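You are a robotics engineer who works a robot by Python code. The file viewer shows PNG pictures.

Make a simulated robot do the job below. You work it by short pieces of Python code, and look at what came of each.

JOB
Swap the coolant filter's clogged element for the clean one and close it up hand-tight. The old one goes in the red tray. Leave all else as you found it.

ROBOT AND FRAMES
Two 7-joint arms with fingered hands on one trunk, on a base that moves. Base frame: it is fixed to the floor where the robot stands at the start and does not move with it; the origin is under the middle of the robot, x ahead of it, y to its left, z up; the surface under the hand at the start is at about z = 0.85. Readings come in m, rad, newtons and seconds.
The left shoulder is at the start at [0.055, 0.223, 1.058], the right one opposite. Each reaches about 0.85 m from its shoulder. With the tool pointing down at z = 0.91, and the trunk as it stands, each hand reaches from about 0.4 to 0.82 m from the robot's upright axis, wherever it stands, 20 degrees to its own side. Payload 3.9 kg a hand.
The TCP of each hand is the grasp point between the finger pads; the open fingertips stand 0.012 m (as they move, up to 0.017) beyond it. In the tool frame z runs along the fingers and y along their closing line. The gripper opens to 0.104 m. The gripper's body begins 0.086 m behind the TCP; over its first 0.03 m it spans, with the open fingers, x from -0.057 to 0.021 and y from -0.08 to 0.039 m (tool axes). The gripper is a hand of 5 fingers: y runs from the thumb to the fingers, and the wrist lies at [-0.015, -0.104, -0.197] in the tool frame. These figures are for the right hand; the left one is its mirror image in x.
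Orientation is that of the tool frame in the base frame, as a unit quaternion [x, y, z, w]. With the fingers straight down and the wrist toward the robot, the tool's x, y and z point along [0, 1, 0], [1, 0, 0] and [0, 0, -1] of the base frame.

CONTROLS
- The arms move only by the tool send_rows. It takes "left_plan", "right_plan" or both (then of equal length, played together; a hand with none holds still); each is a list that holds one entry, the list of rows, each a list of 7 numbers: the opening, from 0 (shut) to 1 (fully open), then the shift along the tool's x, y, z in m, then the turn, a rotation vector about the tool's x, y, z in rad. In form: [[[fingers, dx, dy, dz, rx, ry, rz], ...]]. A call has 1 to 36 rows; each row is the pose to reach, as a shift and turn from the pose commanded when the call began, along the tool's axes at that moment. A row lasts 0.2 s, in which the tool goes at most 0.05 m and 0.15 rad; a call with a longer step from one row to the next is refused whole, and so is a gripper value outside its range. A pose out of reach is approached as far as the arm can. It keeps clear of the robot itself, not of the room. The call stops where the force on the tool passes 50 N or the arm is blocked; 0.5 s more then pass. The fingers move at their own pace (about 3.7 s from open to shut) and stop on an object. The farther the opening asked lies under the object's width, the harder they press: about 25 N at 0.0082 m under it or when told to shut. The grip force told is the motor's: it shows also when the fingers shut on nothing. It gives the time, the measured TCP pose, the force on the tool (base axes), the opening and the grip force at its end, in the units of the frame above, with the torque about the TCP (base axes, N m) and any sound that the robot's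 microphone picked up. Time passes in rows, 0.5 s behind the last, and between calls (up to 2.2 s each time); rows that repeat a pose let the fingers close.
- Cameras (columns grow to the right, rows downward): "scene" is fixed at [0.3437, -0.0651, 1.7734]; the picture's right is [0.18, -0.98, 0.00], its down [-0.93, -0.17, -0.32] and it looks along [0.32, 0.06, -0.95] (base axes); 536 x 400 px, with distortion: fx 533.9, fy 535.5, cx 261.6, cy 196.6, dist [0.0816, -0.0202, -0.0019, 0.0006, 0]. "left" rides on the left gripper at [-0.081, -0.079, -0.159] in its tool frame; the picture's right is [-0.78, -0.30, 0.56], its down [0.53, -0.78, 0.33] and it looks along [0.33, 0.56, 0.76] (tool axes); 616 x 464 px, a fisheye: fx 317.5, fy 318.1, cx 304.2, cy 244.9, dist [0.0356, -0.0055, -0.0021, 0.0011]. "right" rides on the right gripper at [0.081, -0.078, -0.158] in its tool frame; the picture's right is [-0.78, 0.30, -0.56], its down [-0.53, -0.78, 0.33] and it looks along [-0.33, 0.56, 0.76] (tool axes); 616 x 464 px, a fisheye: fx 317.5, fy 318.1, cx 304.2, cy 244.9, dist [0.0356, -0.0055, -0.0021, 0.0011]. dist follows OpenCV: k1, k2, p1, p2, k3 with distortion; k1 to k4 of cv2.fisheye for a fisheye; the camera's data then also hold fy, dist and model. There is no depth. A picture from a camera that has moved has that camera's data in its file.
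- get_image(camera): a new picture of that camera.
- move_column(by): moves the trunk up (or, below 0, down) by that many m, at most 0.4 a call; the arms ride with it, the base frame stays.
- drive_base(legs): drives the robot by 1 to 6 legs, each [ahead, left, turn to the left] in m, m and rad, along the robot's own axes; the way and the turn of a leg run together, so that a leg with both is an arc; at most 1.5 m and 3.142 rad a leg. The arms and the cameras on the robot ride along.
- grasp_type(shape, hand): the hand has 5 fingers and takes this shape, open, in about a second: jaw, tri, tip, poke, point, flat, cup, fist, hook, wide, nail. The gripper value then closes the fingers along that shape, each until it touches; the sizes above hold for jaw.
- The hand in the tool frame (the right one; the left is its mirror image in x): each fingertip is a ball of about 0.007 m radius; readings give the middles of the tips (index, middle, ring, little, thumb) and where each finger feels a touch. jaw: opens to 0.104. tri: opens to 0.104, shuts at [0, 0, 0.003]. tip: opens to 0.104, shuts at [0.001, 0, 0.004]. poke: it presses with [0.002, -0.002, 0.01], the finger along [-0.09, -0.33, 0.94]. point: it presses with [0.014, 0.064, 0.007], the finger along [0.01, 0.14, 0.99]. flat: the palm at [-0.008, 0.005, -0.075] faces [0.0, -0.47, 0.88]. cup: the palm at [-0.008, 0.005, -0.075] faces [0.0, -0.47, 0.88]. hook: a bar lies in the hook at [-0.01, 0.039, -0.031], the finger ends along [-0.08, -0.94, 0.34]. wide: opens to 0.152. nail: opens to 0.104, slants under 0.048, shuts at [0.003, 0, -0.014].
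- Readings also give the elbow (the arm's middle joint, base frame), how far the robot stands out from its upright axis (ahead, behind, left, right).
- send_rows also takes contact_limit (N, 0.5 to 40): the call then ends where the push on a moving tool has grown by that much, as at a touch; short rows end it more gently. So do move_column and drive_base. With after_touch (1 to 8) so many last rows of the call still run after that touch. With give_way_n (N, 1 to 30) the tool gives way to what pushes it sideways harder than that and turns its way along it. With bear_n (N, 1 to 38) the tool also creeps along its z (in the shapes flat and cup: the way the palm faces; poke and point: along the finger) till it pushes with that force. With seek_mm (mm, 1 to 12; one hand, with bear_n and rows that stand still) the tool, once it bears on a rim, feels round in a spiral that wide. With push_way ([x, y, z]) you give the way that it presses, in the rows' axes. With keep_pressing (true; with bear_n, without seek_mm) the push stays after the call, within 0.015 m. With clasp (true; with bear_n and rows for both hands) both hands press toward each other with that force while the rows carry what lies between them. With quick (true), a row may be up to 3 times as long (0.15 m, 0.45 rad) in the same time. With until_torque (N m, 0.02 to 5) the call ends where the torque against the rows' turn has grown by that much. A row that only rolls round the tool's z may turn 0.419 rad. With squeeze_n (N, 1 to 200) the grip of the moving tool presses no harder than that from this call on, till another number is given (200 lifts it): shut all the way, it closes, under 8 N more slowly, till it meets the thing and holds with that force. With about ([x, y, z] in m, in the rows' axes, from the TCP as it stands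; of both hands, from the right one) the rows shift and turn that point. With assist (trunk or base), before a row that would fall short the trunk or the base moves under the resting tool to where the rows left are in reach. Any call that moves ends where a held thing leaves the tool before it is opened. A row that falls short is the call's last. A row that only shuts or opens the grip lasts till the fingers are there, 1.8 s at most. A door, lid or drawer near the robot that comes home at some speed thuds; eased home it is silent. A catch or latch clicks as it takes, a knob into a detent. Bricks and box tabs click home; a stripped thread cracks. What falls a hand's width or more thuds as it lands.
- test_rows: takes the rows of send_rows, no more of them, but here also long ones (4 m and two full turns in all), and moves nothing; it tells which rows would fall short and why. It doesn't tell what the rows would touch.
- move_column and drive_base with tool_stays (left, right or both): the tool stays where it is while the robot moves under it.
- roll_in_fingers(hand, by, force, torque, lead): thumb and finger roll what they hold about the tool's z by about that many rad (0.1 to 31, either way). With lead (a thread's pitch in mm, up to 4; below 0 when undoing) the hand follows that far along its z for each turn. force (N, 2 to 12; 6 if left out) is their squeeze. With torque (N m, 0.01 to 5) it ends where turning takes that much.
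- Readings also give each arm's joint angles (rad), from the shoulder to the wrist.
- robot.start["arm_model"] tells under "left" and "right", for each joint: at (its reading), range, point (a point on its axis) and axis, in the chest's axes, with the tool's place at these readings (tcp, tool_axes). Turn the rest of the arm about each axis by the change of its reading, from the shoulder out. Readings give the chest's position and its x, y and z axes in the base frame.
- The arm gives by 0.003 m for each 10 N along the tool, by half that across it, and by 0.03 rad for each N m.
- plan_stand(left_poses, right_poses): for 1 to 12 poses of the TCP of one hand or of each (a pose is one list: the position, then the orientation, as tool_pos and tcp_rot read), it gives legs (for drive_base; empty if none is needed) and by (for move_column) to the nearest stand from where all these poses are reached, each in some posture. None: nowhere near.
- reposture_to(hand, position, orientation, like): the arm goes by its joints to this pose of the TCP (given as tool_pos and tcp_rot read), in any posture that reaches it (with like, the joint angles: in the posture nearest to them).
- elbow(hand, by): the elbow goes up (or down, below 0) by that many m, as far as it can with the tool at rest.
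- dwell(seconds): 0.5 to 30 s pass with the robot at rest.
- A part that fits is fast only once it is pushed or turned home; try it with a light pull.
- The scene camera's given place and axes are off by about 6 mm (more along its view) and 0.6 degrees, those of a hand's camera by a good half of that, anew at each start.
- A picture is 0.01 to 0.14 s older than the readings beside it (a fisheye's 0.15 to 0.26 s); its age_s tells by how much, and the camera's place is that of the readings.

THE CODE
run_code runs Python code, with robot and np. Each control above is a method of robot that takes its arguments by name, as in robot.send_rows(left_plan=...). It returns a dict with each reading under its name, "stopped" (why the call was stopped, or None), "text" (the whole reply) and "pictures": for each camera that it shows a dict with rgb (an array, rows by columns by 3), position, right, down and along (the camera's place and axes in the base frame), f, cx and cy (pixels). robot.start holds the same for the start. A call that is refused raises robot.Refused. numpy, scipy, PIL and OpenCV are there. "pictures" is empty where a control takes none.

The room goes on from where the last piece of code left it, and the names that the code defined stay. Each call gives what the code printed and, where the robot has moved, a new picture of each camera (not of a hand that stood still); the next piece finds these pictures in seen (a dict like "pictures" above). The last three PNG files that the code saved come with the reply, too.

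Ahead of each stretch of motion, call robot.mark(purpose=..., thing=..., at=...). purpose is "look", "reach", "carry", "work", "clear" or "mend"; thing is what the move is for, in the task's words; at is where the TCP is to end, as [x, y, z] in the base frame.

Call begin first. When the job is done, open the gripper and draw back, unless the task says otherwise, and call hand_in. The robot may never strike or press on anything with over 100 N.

Request:
begin()

```text
The code runs in /workdir/runs/start0.
time_s: 0.0
left_tool_pos: [0.572, 0.1961, 1.1258]
left_tcp_rot: [0.707, 0.707, 0.001, -0.001]
left_force: [1.2, -0.6, 0.1]
left_torque: [0.0, -0.02, -0.04]
left_finger_gap: 0.1037
left_grip_force: 0.0
left_shape: jaw
left_fingertips: [[-0.0054, 0.0579, 0.0026], [0.0106, 0.0587, 0.0041], [0.027, 0.0599, 0.0003], [0.0428, 0.0578, -0.0188], [-0.0006, -0.0591, 0.0017]]
left_joint angles: [1.82, 0.52, -0.782, 1.497, 1.016, -1.965, 0.67]
left_elbow: [0.3458, 0.3752, 1.1023]
right_tool_pos: [0.4333, -0.214, 1.1396]
right_tcp_rot: [0.707, 0.707, 0.001, 0.0]
right_force: [0.0, 0.0, 0.5]
right_torque: [0.0, -0.03, 0.04]
right_finger_gap: 0.1035
right_grip_force: 0.1
right_shape: jaw
right_fingertips: [[0.0064, 0.0579, 0.0027], [-0.0112, 0.059, 0.0044], [-0.0283, 0.0591, 0.0001], [-0.0428, 0.0571, -0.0189], [0.0002, -0.0587, 0.0017]]
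right_joint angles: [2.037, 0.82, -0.929, 1.934, -1.658, 2.012, -2.122]
right_elbow: [0.2744, -0.4544, 1.1386]
trunk travel left (down, up): [-0.182, 0.21]
robot x, y, heading: [-0.0022, 0.003, 0.003]
stands out: [0.648, 0.421, 0.454, 0.53]
chest position: [0.0168, 0.0007, 1.0641]
chest axes: [[0.9873, 0.0001, -0.1586], [0.0, 1.0, 0.0003], [0.1586, -0.0003, 0.9873]]
at 0 s; pictures: scene, right, left
```

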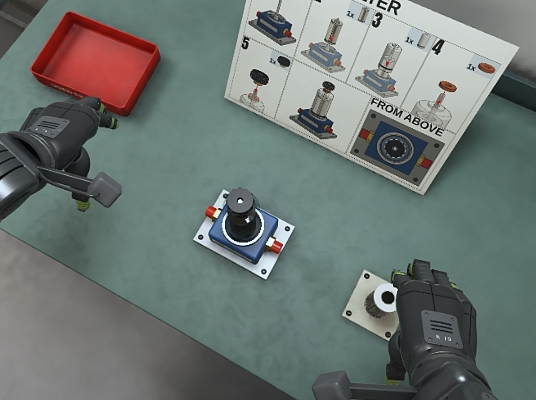

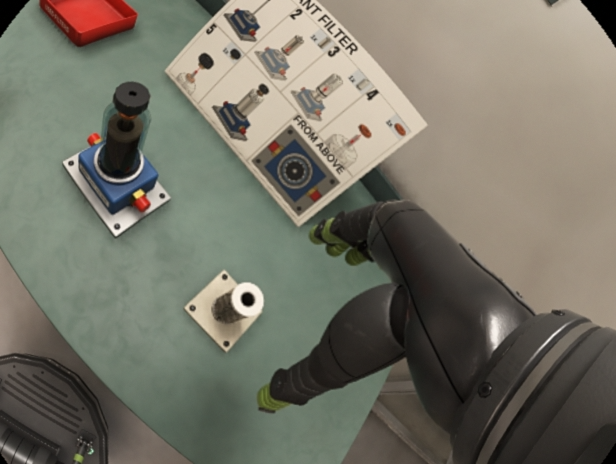

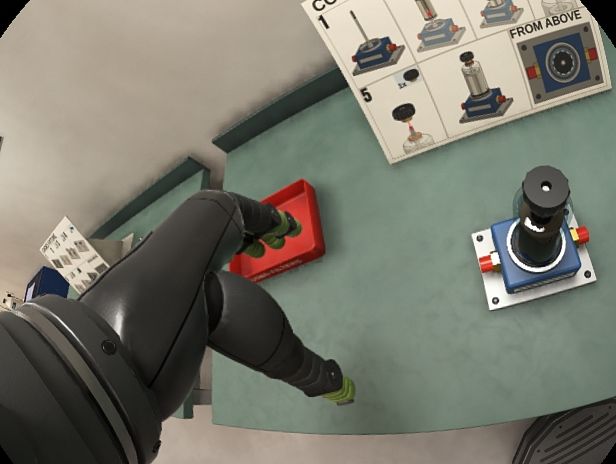

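```python
from PIL import Image
import cv2, os
print(robot.start.keys())
P=robot.start['pictures']
for k,v in P.items():
    print(k,{a:(b if a!='rgb' else b.shape) for a,b in v.items()})
def crop(pic,box,s,name):
    im=Image.fromarray(pic['rgb'] if isinstance(pic,dict) else pic).crop(box)
    im=im.resize((int(im.width*s),int(im.height*s)),Image.LANCZOS); im.save(name)
crop(P['scene'],(210,0,530,200),4,'a.png')
crop(P['right'],(160,0,440,230),4,'b.png')
crop(P['left'],(295,0,616,170),4,'c.png')
print(robot.start['arm_model'])
print(os.getcwd(), os.listdir('.'))
```

```text
dict_keys(['stopped', 'text', 'time_s', 'left_tool_pos', 'left_tcp_rot', 'left_force', 'left_torque', 'left_finger_gap', 'left_grip_force', 'left_shape', 'left_fingertips', 'left_joint angles', 'left_elbow', 'right_tool_pos', 'right_tcp_rot', 'right_force', 'right_torque', 'right_finger_gap', 'right_grip_force', 'right_shape', 'right_fingertips', 'right_joint angles', 'right_elbow', 'trunk travel left (down, up)', 'robot x, y, heading', 'stands out', 'chest position', 'chest axes', 'pictures', 'arm_model'])
scene {'position': array([ 0.3437, -0.0651,  1.7734]), 'right': array([ 0.1843, -0.9829,  0.    ]), 'down': array([-0.9307, -0.1745, -0.3216]), 'along': array([ 0.316 ,  0.0593, -0.9469]), 'f': 533.9, 'cx': 261.6, 'cy': 196.6, 'fy': 535.5, 'dist': array([ 0.0816, -0.0202, -0.0019,  0.0006,  0.    ]), 'model': 'radial', 'age_s': 0.105, 'rgb': (400, 536, 3)}
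right {'position': array([ 0.3575, -0.1329,  1.3001]), 'right': array([ 0.2971, -0.7752,  0.5575]), 'down': array([-0.7771, -0.5355, -0.3306]), 'along': array([ 0.5548, -0.335 , -0.7615]), 'f': 317.5, 'cx': 304.2, 'cy': 244.9, 'fy': 318.1, 'dist': array([ 0.0356, -0.0055, -0.0021,  0.0011]), 'model': 'fisheye', 'age_s': 0.217, 'rgb': (464, 616, 3)}
left {'position': array([0.4929, 0.1131, 1.284 ]), 'right': array([-0.2946, -0.7754, -0.5586]), 'down': array([-0.7777,  0.5342, -0.3313]), 'along': array([ 0.5553,  0.3368, -0.7604]), 'f': 317.5, 'cx': 304.2, 'cy': 244.9, 'fy': 318.1, 'dist': array([ 0.0356, -0.0055, -0.0021,  0.0011]), 'model': 'fisheye', 'age_s': 0.229, 'rgb': (464, 616, 3)}
{'left': {'at': [1.8209, 0.51941, -0.78261, 1.49802, 1.01578, -1.96594, 0.67056], 'range': [[-1.15192, 2.96706], [-0.40143, 2.56563], [-2.56563, 2.56563], [0.03491, 2.51327], [-2.86234, 2.86234], [-2.00713, 2.00713], [-3.00197, 3.00197]], 'point': [[0.0377, 0.1539, 0.0003], [0.0377, 0.2234, 0.0003], [0.1203, 0.2722, 0.0216], [0.3163, 0.3737, 0.0867], [0.3544, 0.329, 0.1661], [0.4002, 0.2109, 0.3282], [0.4399, 0.2109, 0.2901]], 'axis': [[0.0, -1.0, 0.0003], [-0.2496, 0.0003, 0.9684], [-0.8407, -0.4964, -0.2165], [0.5167, -0.6158, -0.5948], [-0.2226, 0.5742, -0.7879], [-0.4302, -0.7831, -0.4491], [-0.7217, -0.0004, 0.6922]], 'slides': [False, False, False, False, False, False, False], 'tcp': [0.5348, 0.196, 0.1501], 'tool_axes': [[0.0001, 1.0, 0.0007], [0.9871, -0.0002, 0.1599], [0.1599, 0.0007, -0.9871]]}, 'right': {'at': [2.03697, 0.8203, -0.92921, 1.93417, -1.65876, 2.01167, -2.1218], 'range': [[-1.15192, 2.96706], [-0.40143, 2.56563], [-2.56563, 2.56563], [0.03491, 2.51327], [-2.86234, 2.86234], [-2.00713, 2.00713], [-3.00197, 3.00197]], 'point': [[0.0377, -0.1532, 0.0004], [0.0377, -0.2227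, 0.0004], [0.0975, -0.2946, 0.0307], [0.2421, -0.4513, 0.1173], [0.2572, -0.3865, 0.1904], [0.2613, -0.228, 0.3213], [0.301, -0.228, 0.2832]], 'axis': [[0.0, -1.0, 0.0003], [0.4514, -0.0003, -0.8923], [0.6086, -0.7312, 0.3081], [-0.7522, -0.408, 0.5175], [0.0199, 0.7709, 0.6367], [-0.59, 0.5232, -0.615], [0.7215, -0.0004, -0.6925]], 'slides': [False, False, False, False, False, False, False], 'tcp': [0.3958, -0.2131, 0.1432], 'tool_axes': [[0.0, 1.0, -0.0005], [0.9872, 0.0001, 0.1595], [0.1595, -0.0005, -0.9872]]}}
/workdir/runs/start0 ['now.json', '.link', '.new', 'a.png', '.mark', 'c.png', '.shown', 'printed.txt', 'pics', 'b.png']
at 0 s; pictures: a.png, b.png, c.png
```

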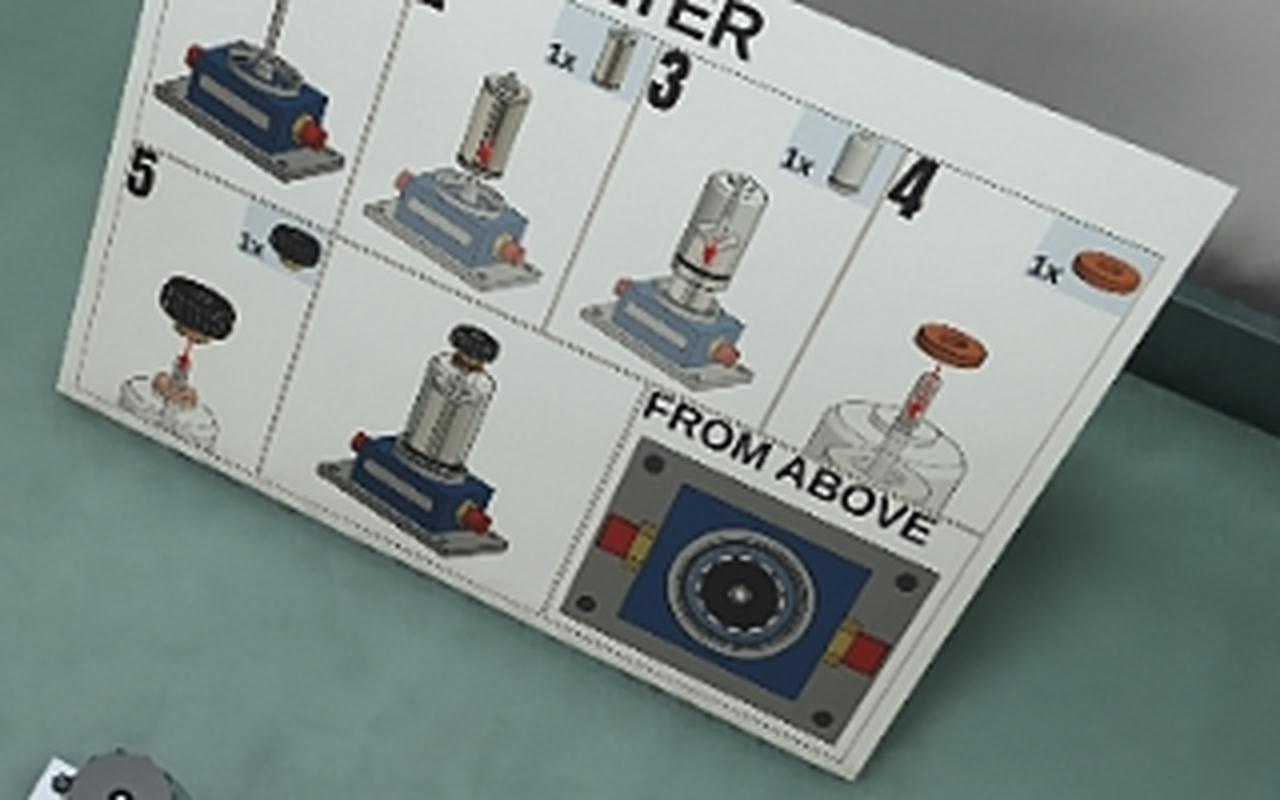

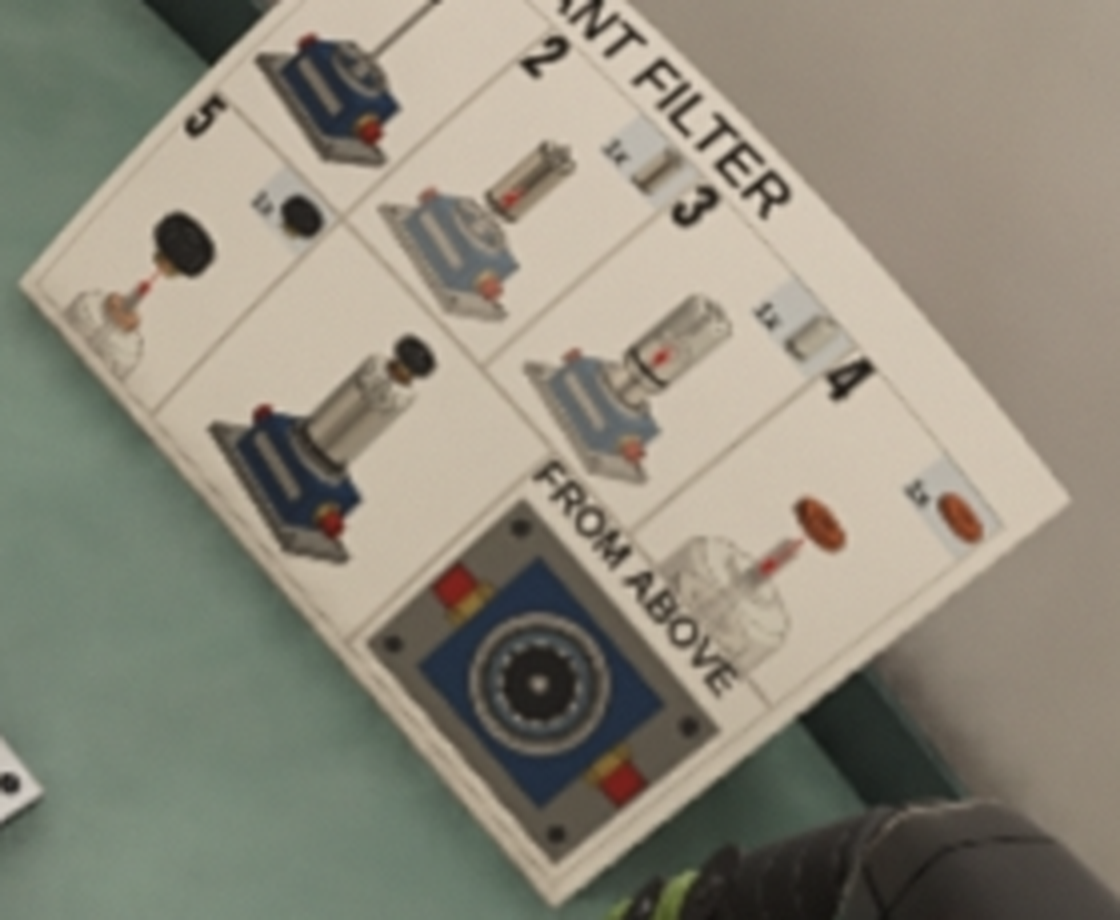

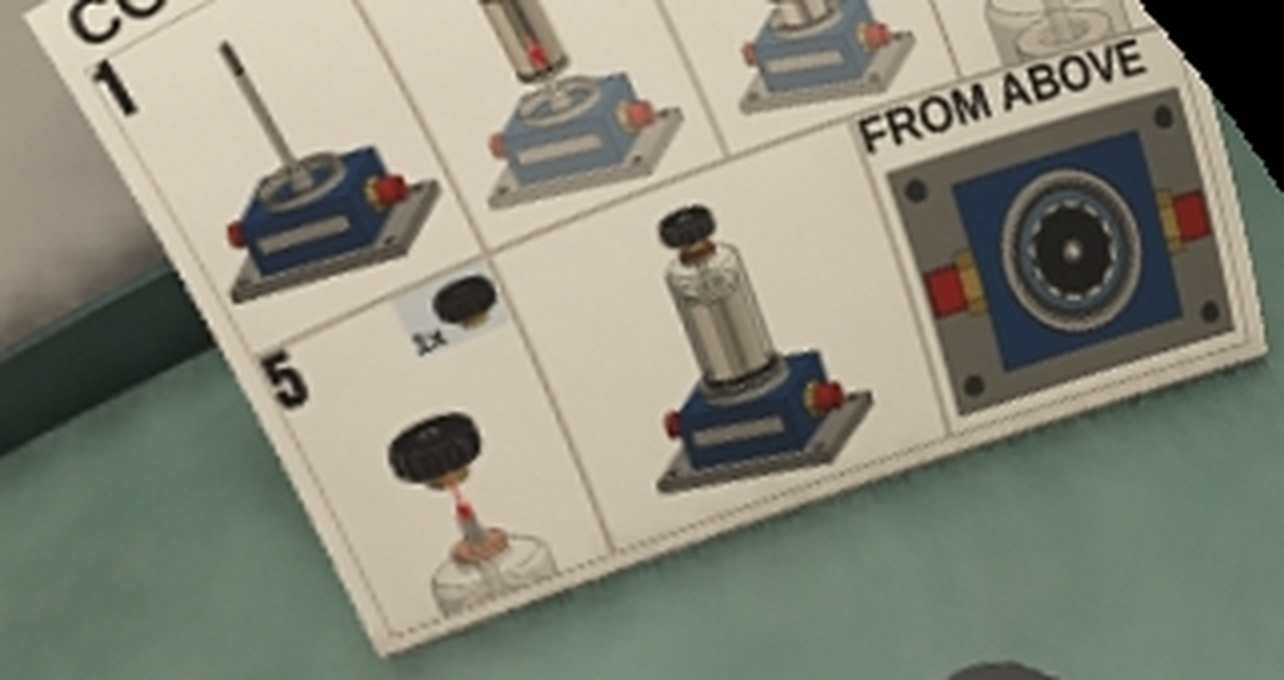

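```python
def avg(cam,n=8):
    ims=[robot.get_image(camera=cam) for _ in range(n)]
    ps=[i['pictures'][cam] for i in ims]
    p=dict(ps[-1]); p['rgb']=np.mean([q['rgb'].astype(float) for q in ps],0).round().astype(np.uint8)
    return p
P0={c:avg(c) for c in ['scene','left','right']}
for c in P0: print(c,P0[c]['position'],P0[c]['along'])
crop(P0['scene'],(185,175,305,285),9,'a.png')
crop(P0['right'],(55,72,185,242),7,'b.png')
crop(P0['left'],(465,155,605,315),7,'c.png')
```

```text
scene [ 0.3437 -0.0651  1.7734] [ 0.316   0.0593 -0.9469]
left [0.4929 0.1131 1.284 ] [ 0.5553  0.3368 -0.7604]
right [ 0.3575 -0.1329  1.3001] [ 0.5548 -0.335  -0.7615]
at 0 s; pictures: a.png, b.png, c.png
```

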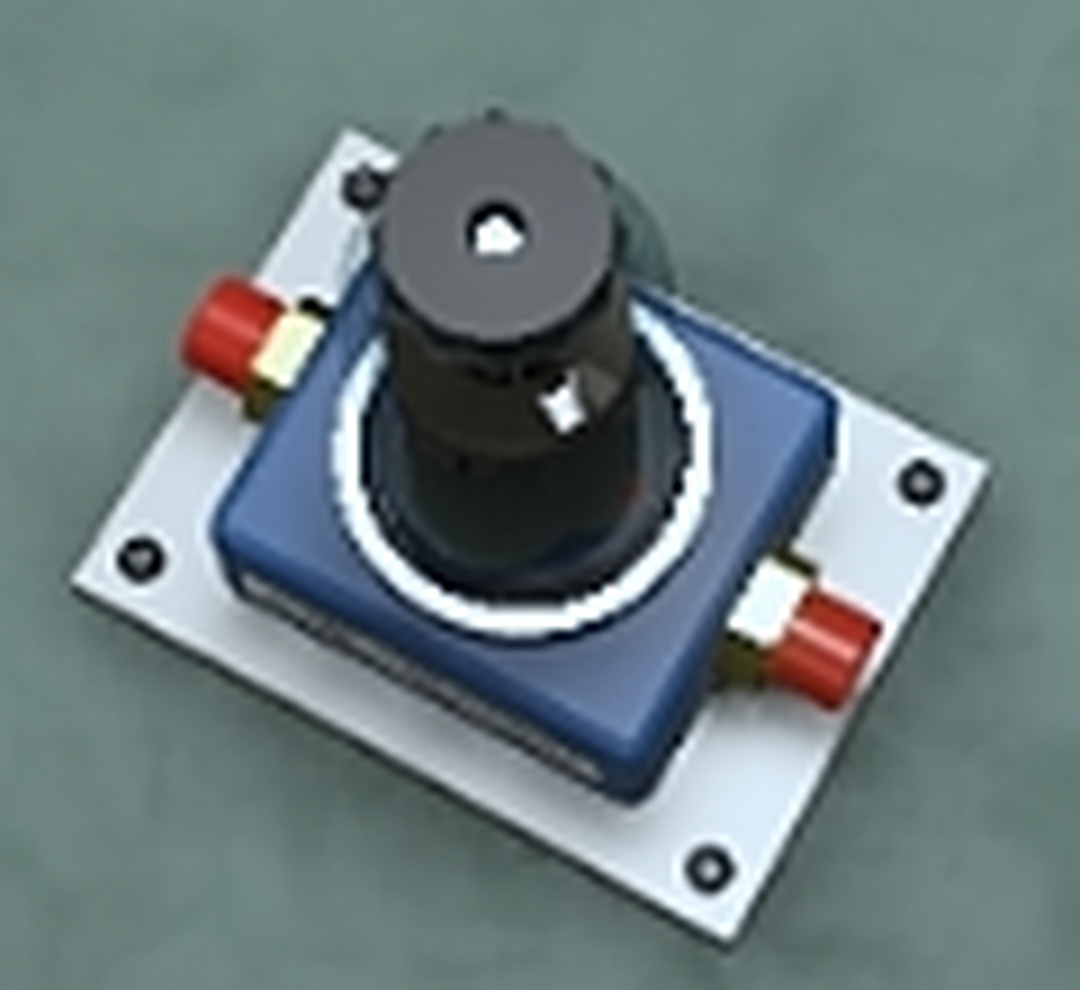

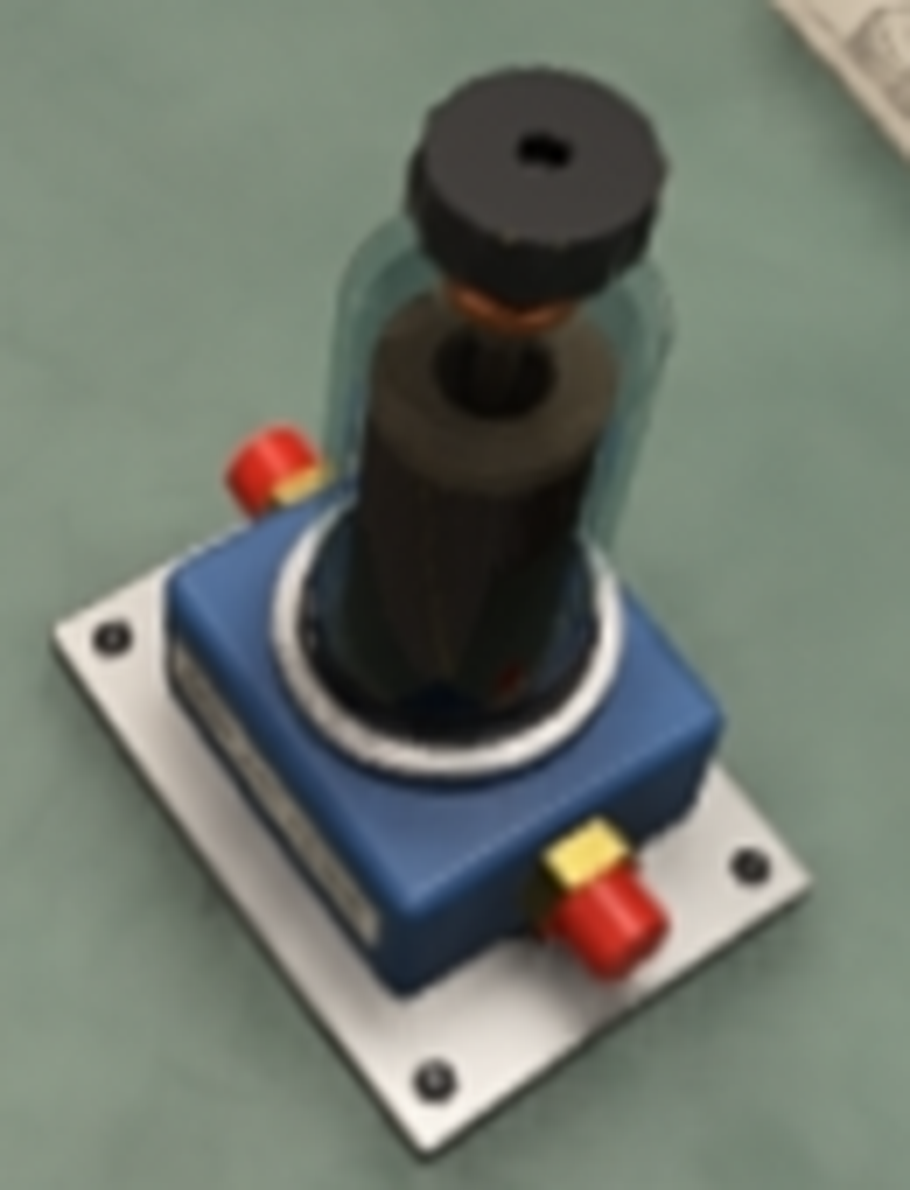

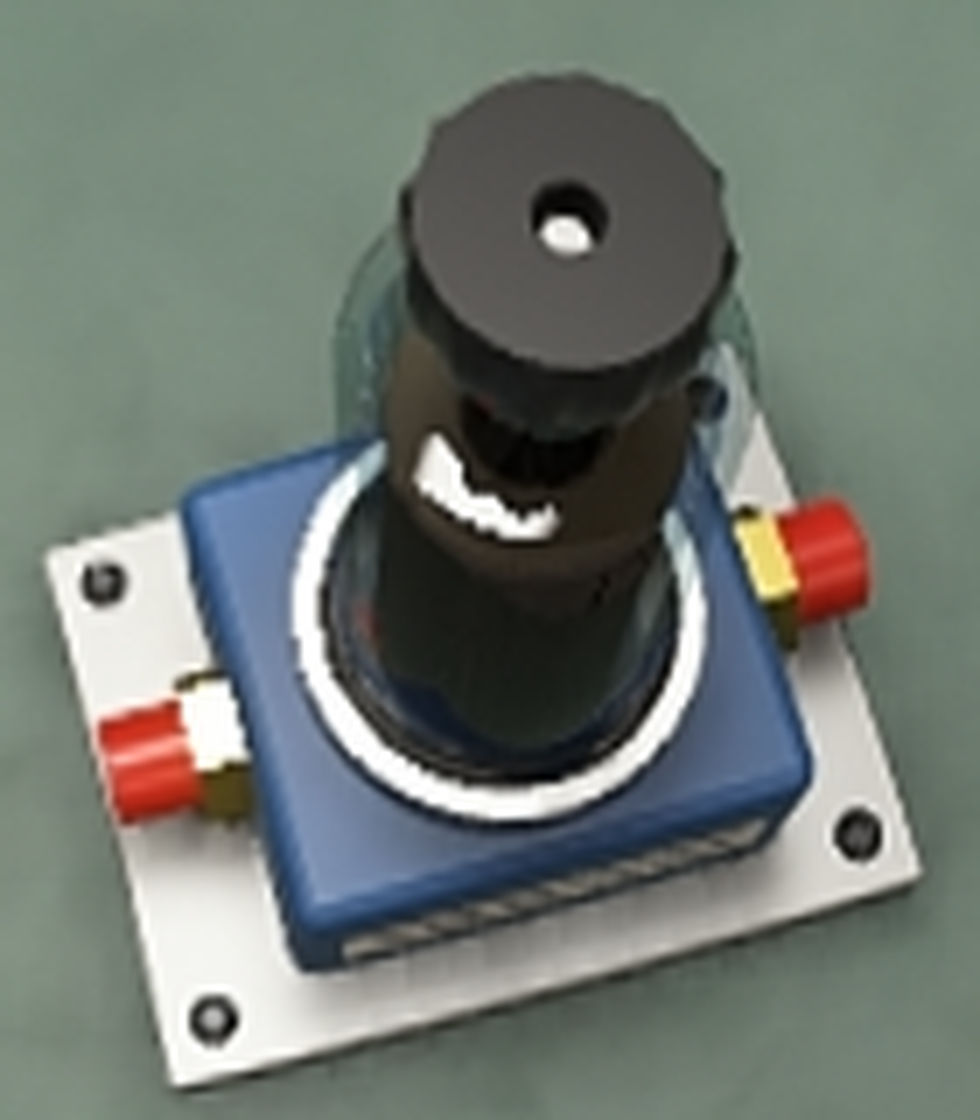

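```python
from scipy.spatial.transform import Rotation as Rot
from scipy.optimize import least_squares
np.set_printoptions(precision=4,suppress=True,linewidth=160)
def Kof(p): return np.array([[p['f'],0,p['cx']],[0,p['fy'],p['cy']],[0,0,1.]])
def Rc(p):
    M=np.array([p['right'],p['down'],p['along']]).T
    u,_,vt=np.linalg.svd(M); return u@vt
def ray(p,uv):
    a=np.array(uv,float).reshape(1,1,2)
    if p['model']=='fisheye': n=cv2.fisheye.undistortPoints(a,Kof(p),np.array(p['dist'],float))
    else: n=cv2.undistortPoints(a,Kof(p),np.array(p['dist'],float))
    d=Rc(p)@np.array([n[0,0,0],n[0,0,1],1.]); return np.array(p['position'],float),d/np.linalg.norm(d)
def proj(p,X):
    X=np.atleast_2d(np.array(X,float)); c=(X-p['position'])@Rc(p)
    if p['model']=='fisheye':
        r=np.hypot(c[:,0],c[:,1]); th=np.arctan2(r,c[:,2]); k=p['dist']
        td=th*(1+k[0]*th**2+k[1]*th**4+k[2]*th**6+k[3]*th**8)
        return np.c_[p['f']*td*c[:,0]/r+p['cx'],p['fy']*td*c[:,1]/r+p['cy']]
    uv,_=cv2.projectPoints(c,np.zeros(3),np.zeros(3),Kof(p),np.array(p['dist'],float)); return uv[:,0]
def onz(p,uv,z):
    o,d=ray(p,uv); return o+d*(z-o[2])/d[2]
def tri(obs):
    A=np.zeros((3,3));b=np.zeros(3)
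    for p,uv in obs:
        o,d=ray(p,uv);M=np.eye(3)-np.outer(d,d);A+=M;b+=M@o
    X=np.linalg.solve(A,b)
    return X,[np.round(proj(p,X)[0]-uv,1).tolist() for p,uv in obs]
def unc(box,s,xy): return (box[0]+(xy[0]+.5)/s-.5, box[1]+(xy[1]+.5)/s-.5)
S=lambda *xy:unc((185,175),9,xy); R_=lambda *xy:unc((55,72),7,xy); L_=lambda *xy:unc((465,155),7,xy)
feat={'knobtop':(S(496,228),R_(543,151),L_(569,218)),
'scrNL':(S(140,559),R_(112,638),L_(213,1019)),
'scrNR':(S(709,869),R_(434,1081),L_(858,835)),
'scrFR':(S(921,482),R_(749,864),L_(706,399)),
'scrFL':(S(365,187),None,L_(103,583)),
'cNL':(S(71,580),R_(52,632),L_(175,1086)),
'cNR':(S(732,943),R_(426,1153),L_(921,873)),
'cFR':(S(991,463),R_(812,880),None),
'cFL':(S(346,127),None,L_(45,552)),
}
for k,v in feat.items():
    ob=[(P0[c],uv) for c,uv in zip(['scene','right','left'],v) if uv]
    print(k,*tri(ob), 'hands only', tri(ob[1:]) if len(ob)==3 else '')
crop(P0['scene'],(335,255,425,345),9,'a.png')
crop(P0['right'],(175,260,275,360),9,'b.png')
crop(P0['scene'],(0,0,536,400),2.4,'c.png')
```

```text
knobtop [0.5856 0.0068 1.0322] [[4.2, -2.8], [-4.9, -0.9], [1.1, 2.8]] hands only (array([0.5903, 0.0038, 1.0287]), [[-0.7, 0.4], [-0.2, -1.1]])
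scrNL [0.5647 0.0829 0.8417] [[3.3, -2.1], [-2.8, 0.2], [-0.4, 1.8]] hands only (array([0.5676, 0.0806, 0.8401]), [[-0.5, 0.3], [-0.0, -0.7]])
scrNR [ 0.5232 -0.0411  0.8463] [[3.7, -1.9], [-3.1, -0.5], [-0.0, 2.2]] hands only (array([ 0.5263, -0.0444,  0.8424]), [[-0.3, 0.2], [-0.0, -0.4]])
scrFR [ 0.6067 -0.0683  0.8495] [[3.5, -1.9], [-3.1, -1.0], [0.9, 2.2]] hands only (array([ 0.6119, -0.0723,  0.8428]), [[-0.1, 0.0], [-0.0, -0.1]])
scrFL [0.6395 0.0568 0.8691] [[0.1, -1.9], [1.7, 2.0]] hands only 
cNL [0.558  0.0957 0.8402] [[3.3, -1.9], [-2.7, 0.3], [-0.6, 1.7]] hands only (array([0.5605, 0.0933, 0.8393]), [[-0.5, 0.3], [-0.0, -0.7]])
cNR [ 0.5103 -0.0482  0.8438] [[3.8, -1.9], [-3.0, -0.7], [-0.1, 2.5]] hands only (array([ 0.5132, -0.0517,  0.8399]), [[-0.1, 0.1], [-0.0, -0.1]])
cFR [ 0.6106 -0.0815  0.8506] [[3.4, -0.8], [-3.8, -0.8]] hands only 
cFL [0.65   0.0629 0.8723] [[-0.0, -1.9], [1.8, 1.9]] hands only
at 0 s; pictures: a.png, b.png, c.png
```

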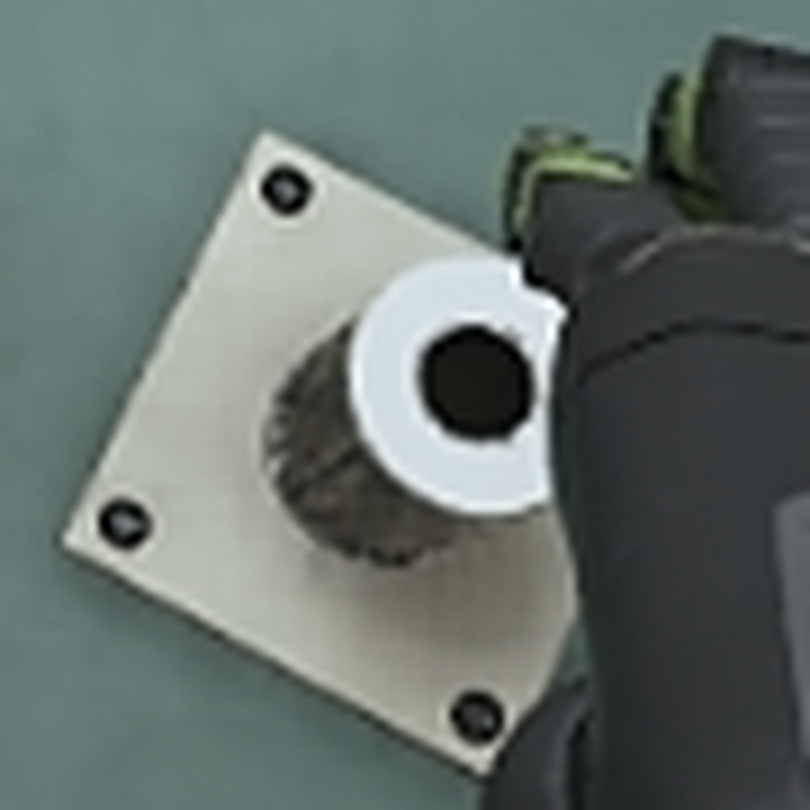

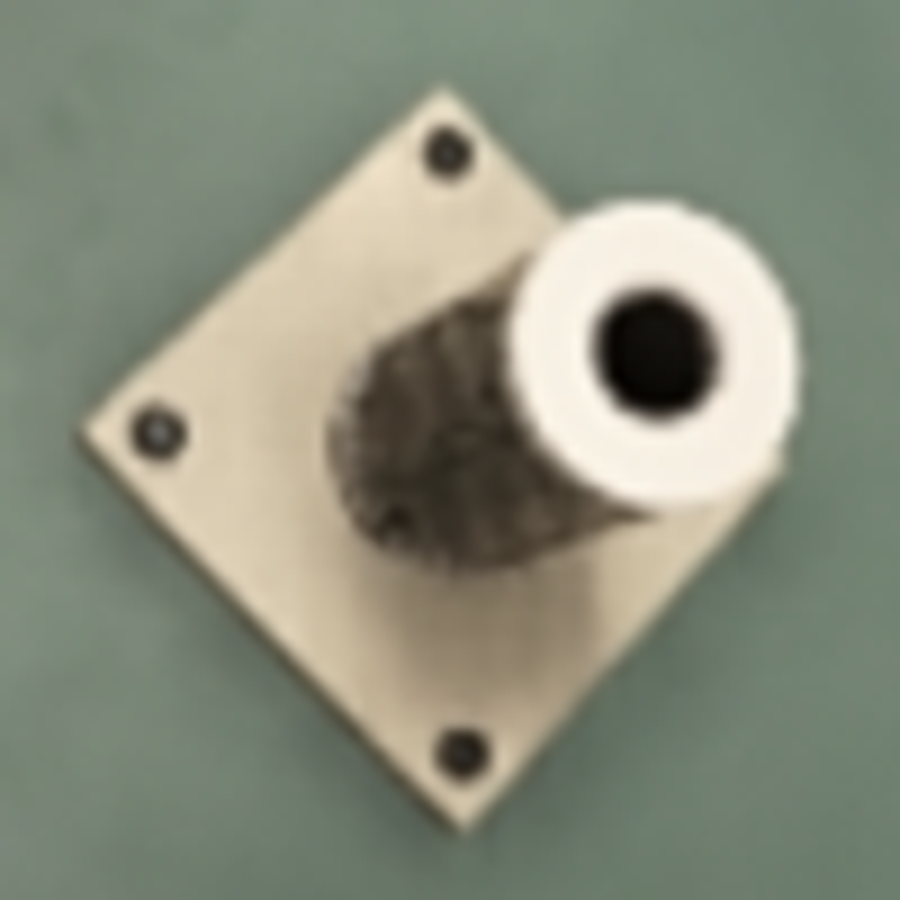

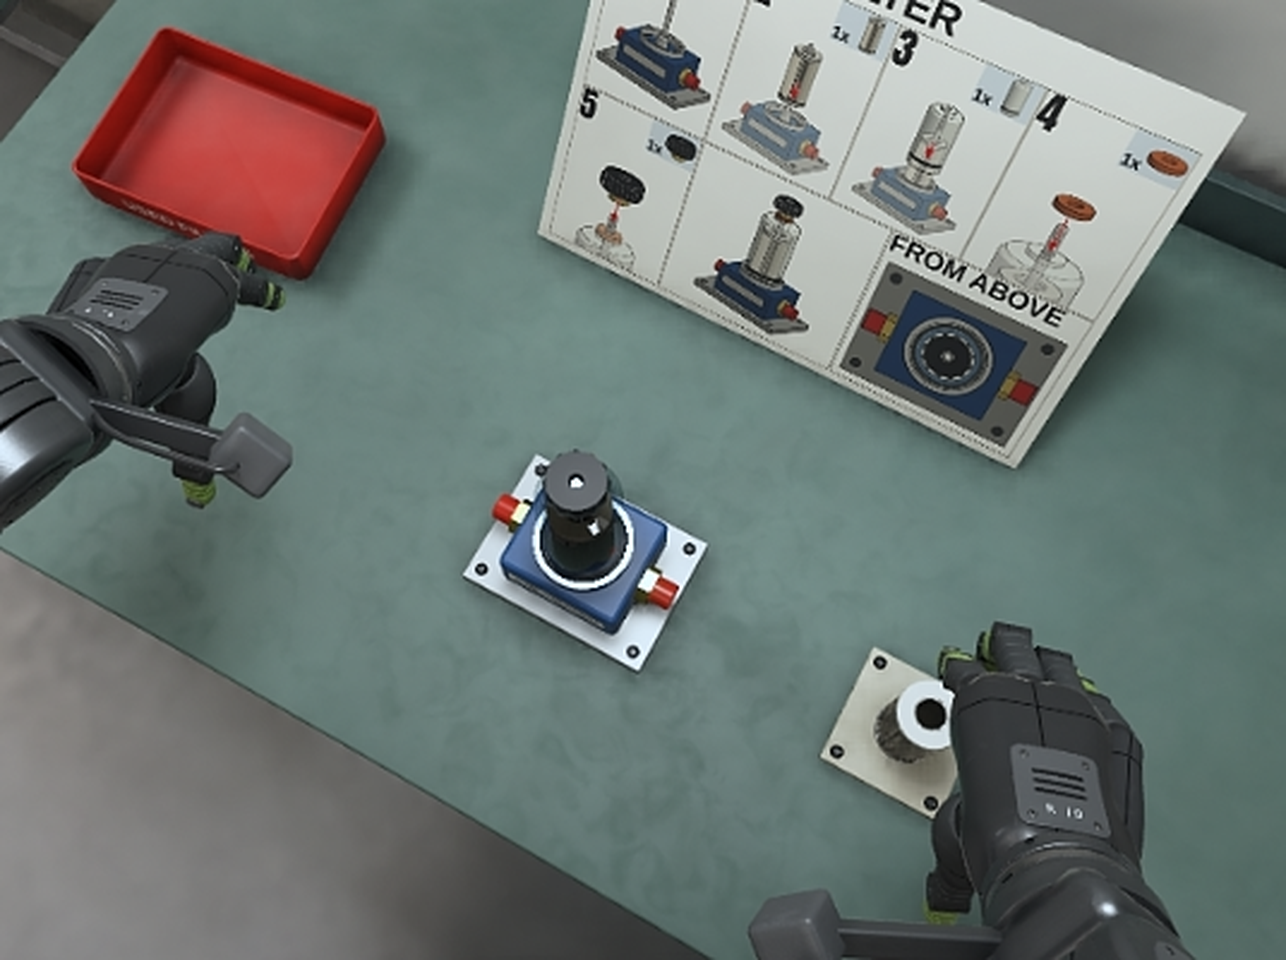

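```python
def blob(p,uv,r=4,dark=True):
    g=p['rgb'].astype(float).mean(2); u,v=uv
    for _ in range(5):
        ys,xs=np.mgrid[int(v)-r-2:int(v)+r+3,int(u)-r-2:int(u)+r+3]
        d=np.hypot(xs-u,ys-v); G=g[ys,xs]
        bg=np.median(G[(d>r-0.5)&(d<r+1)])
        w=np.clip((bg-G) if dark else (G-bg),0,None)*np.clip(r+.5-d,0,1)
        w=np.clip(w-0.15*w.max(),0,0.5*w.max())
        u,v=(w*xs).sum()/w.sum(),(w*ys).sum()/w.sum()
    return (u,v)
crop(P0['right'],(0,0,616,464),2.2,'a.png')
crop(P0['left'],(0,0,616,464),2.2,'b.png')
for k in ['scrNL','scrNR','scrFR','scrFL']:
    for c,uv in zip(['scene','right','left'],feat[k]):
        if uv: print(k,c,np.round(uv,2),np.round(blob(P0[c],uv),2))
```

```text
scrNL scene [200.11 236.67] [200.19 236.8 ]
scrNL right [ 70.57 162.71] [ 70.61 162.8 ]
scrNL left [495.   300.14] [494.99 300.23]
scrNR scene [263.33 271.11] [263.36 271.15]
scrNR right [116.57 226.  ] [116.65 226.12]
scrNR left [587.14 273.86] [587.16 273.87]
scrFR scene [286.89 228.11] [286.9  228.22]
scrFR right [161.57 195.  ] [161.71 195.42]
scrFR left [565.43 211.57] [564.04 211.18]
scrFL scene [225.11 195.33] [226.   195.99]
scrFL left [479.29 237.86] [479.36 238.03]
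at 0 s; pictures: a.png, b.png
```

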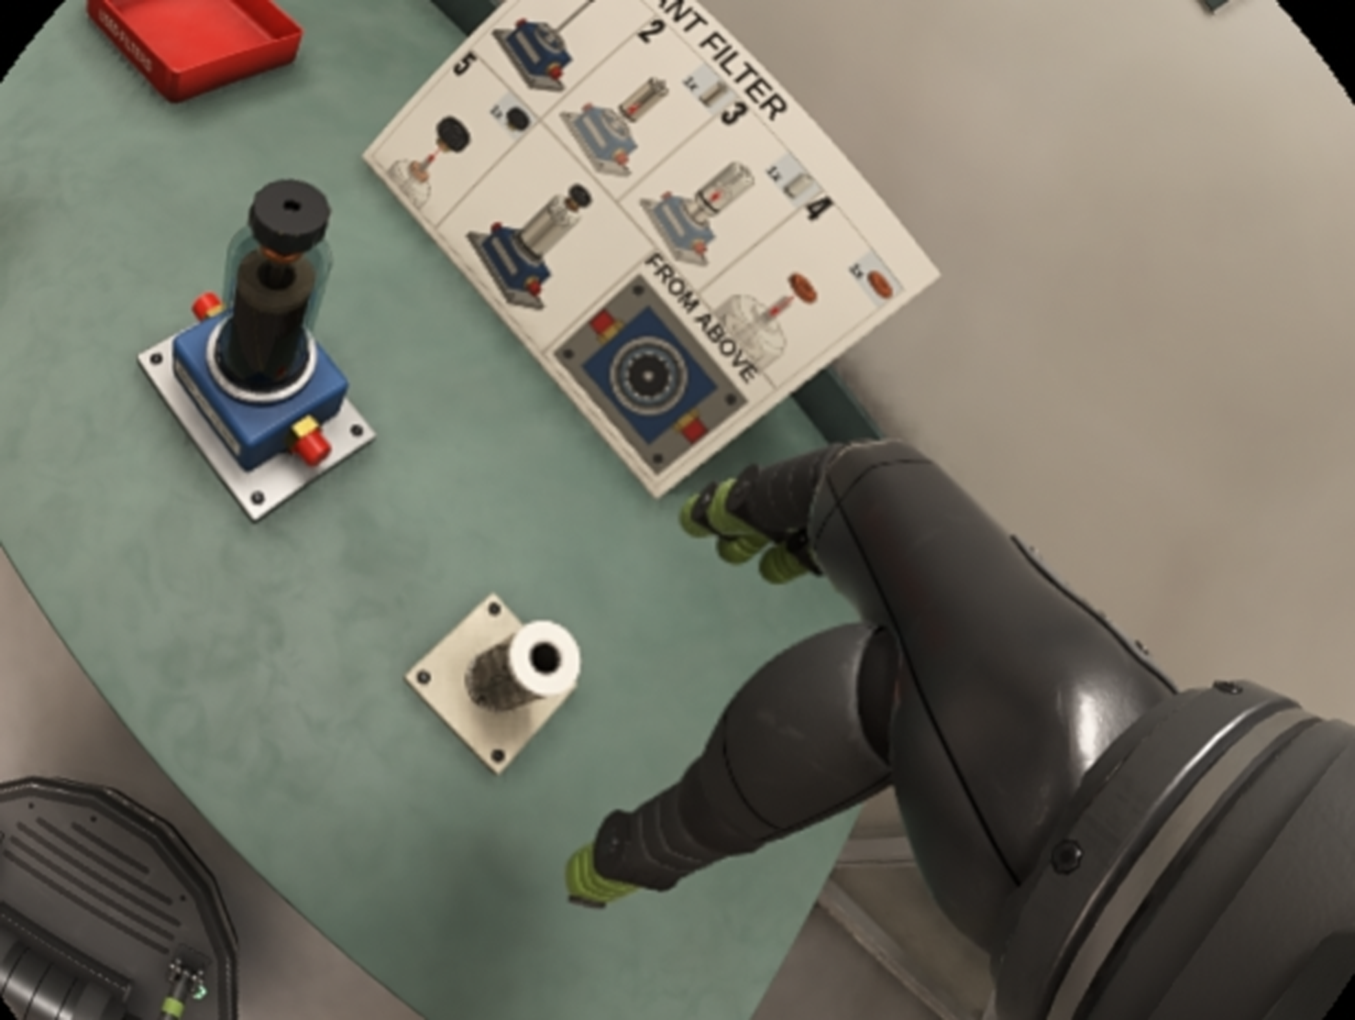

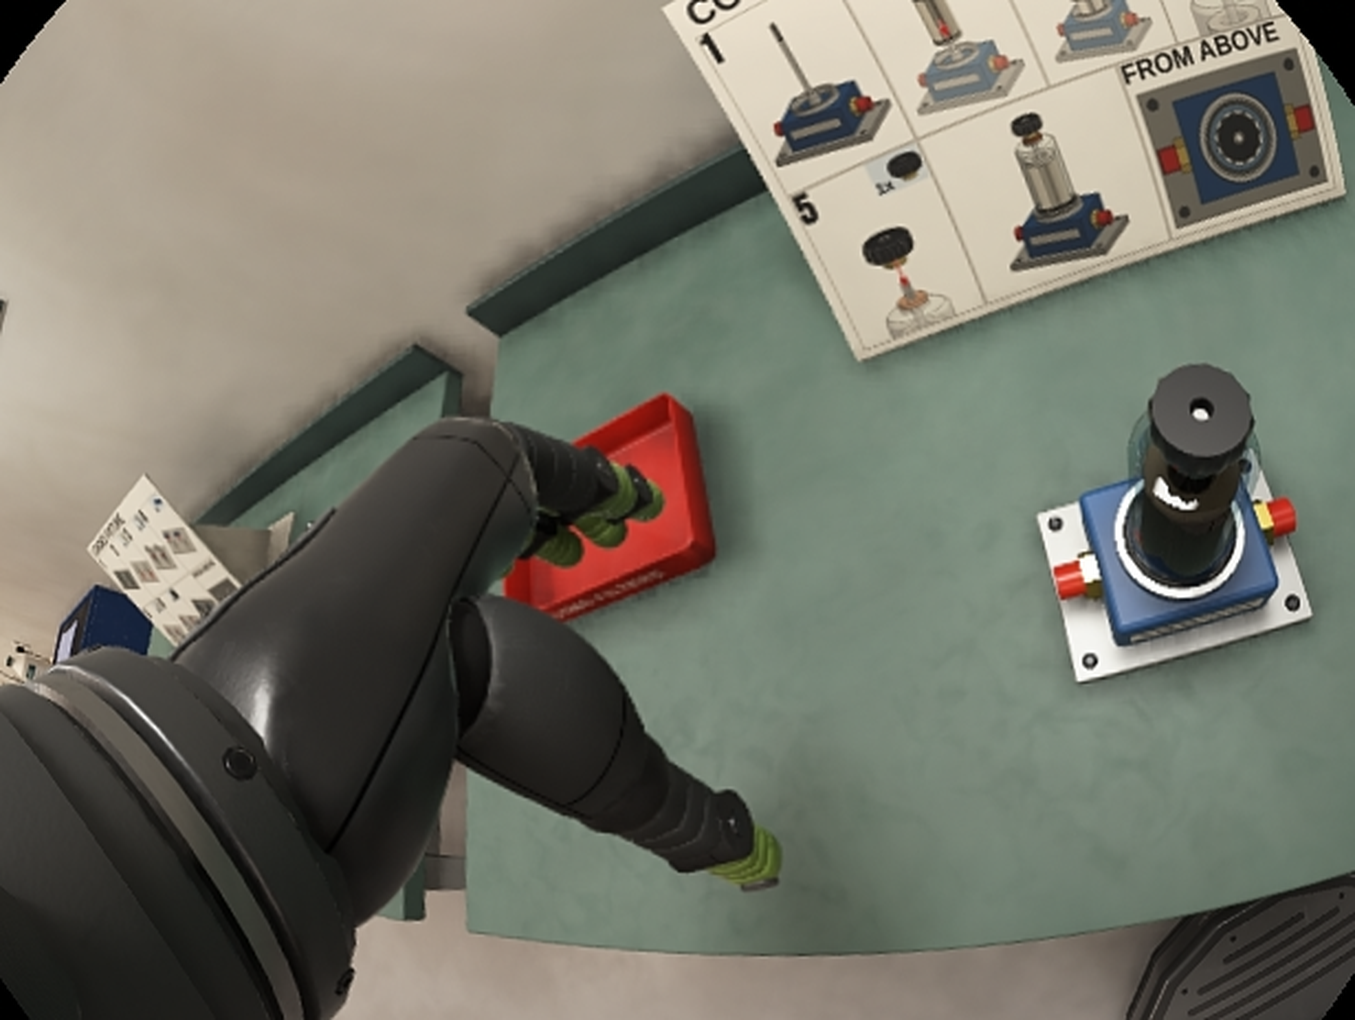

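```python
crop(P0['scene'],(340,90,460,200),8,'a.png')
crop(P0['right'],(240,112,360,232),8,'b.png')
crop(P0['left'],(500,5,616,121),8,'c.png')
```

```text
at 0 s; pictures: a.png, b.png, c.png
```

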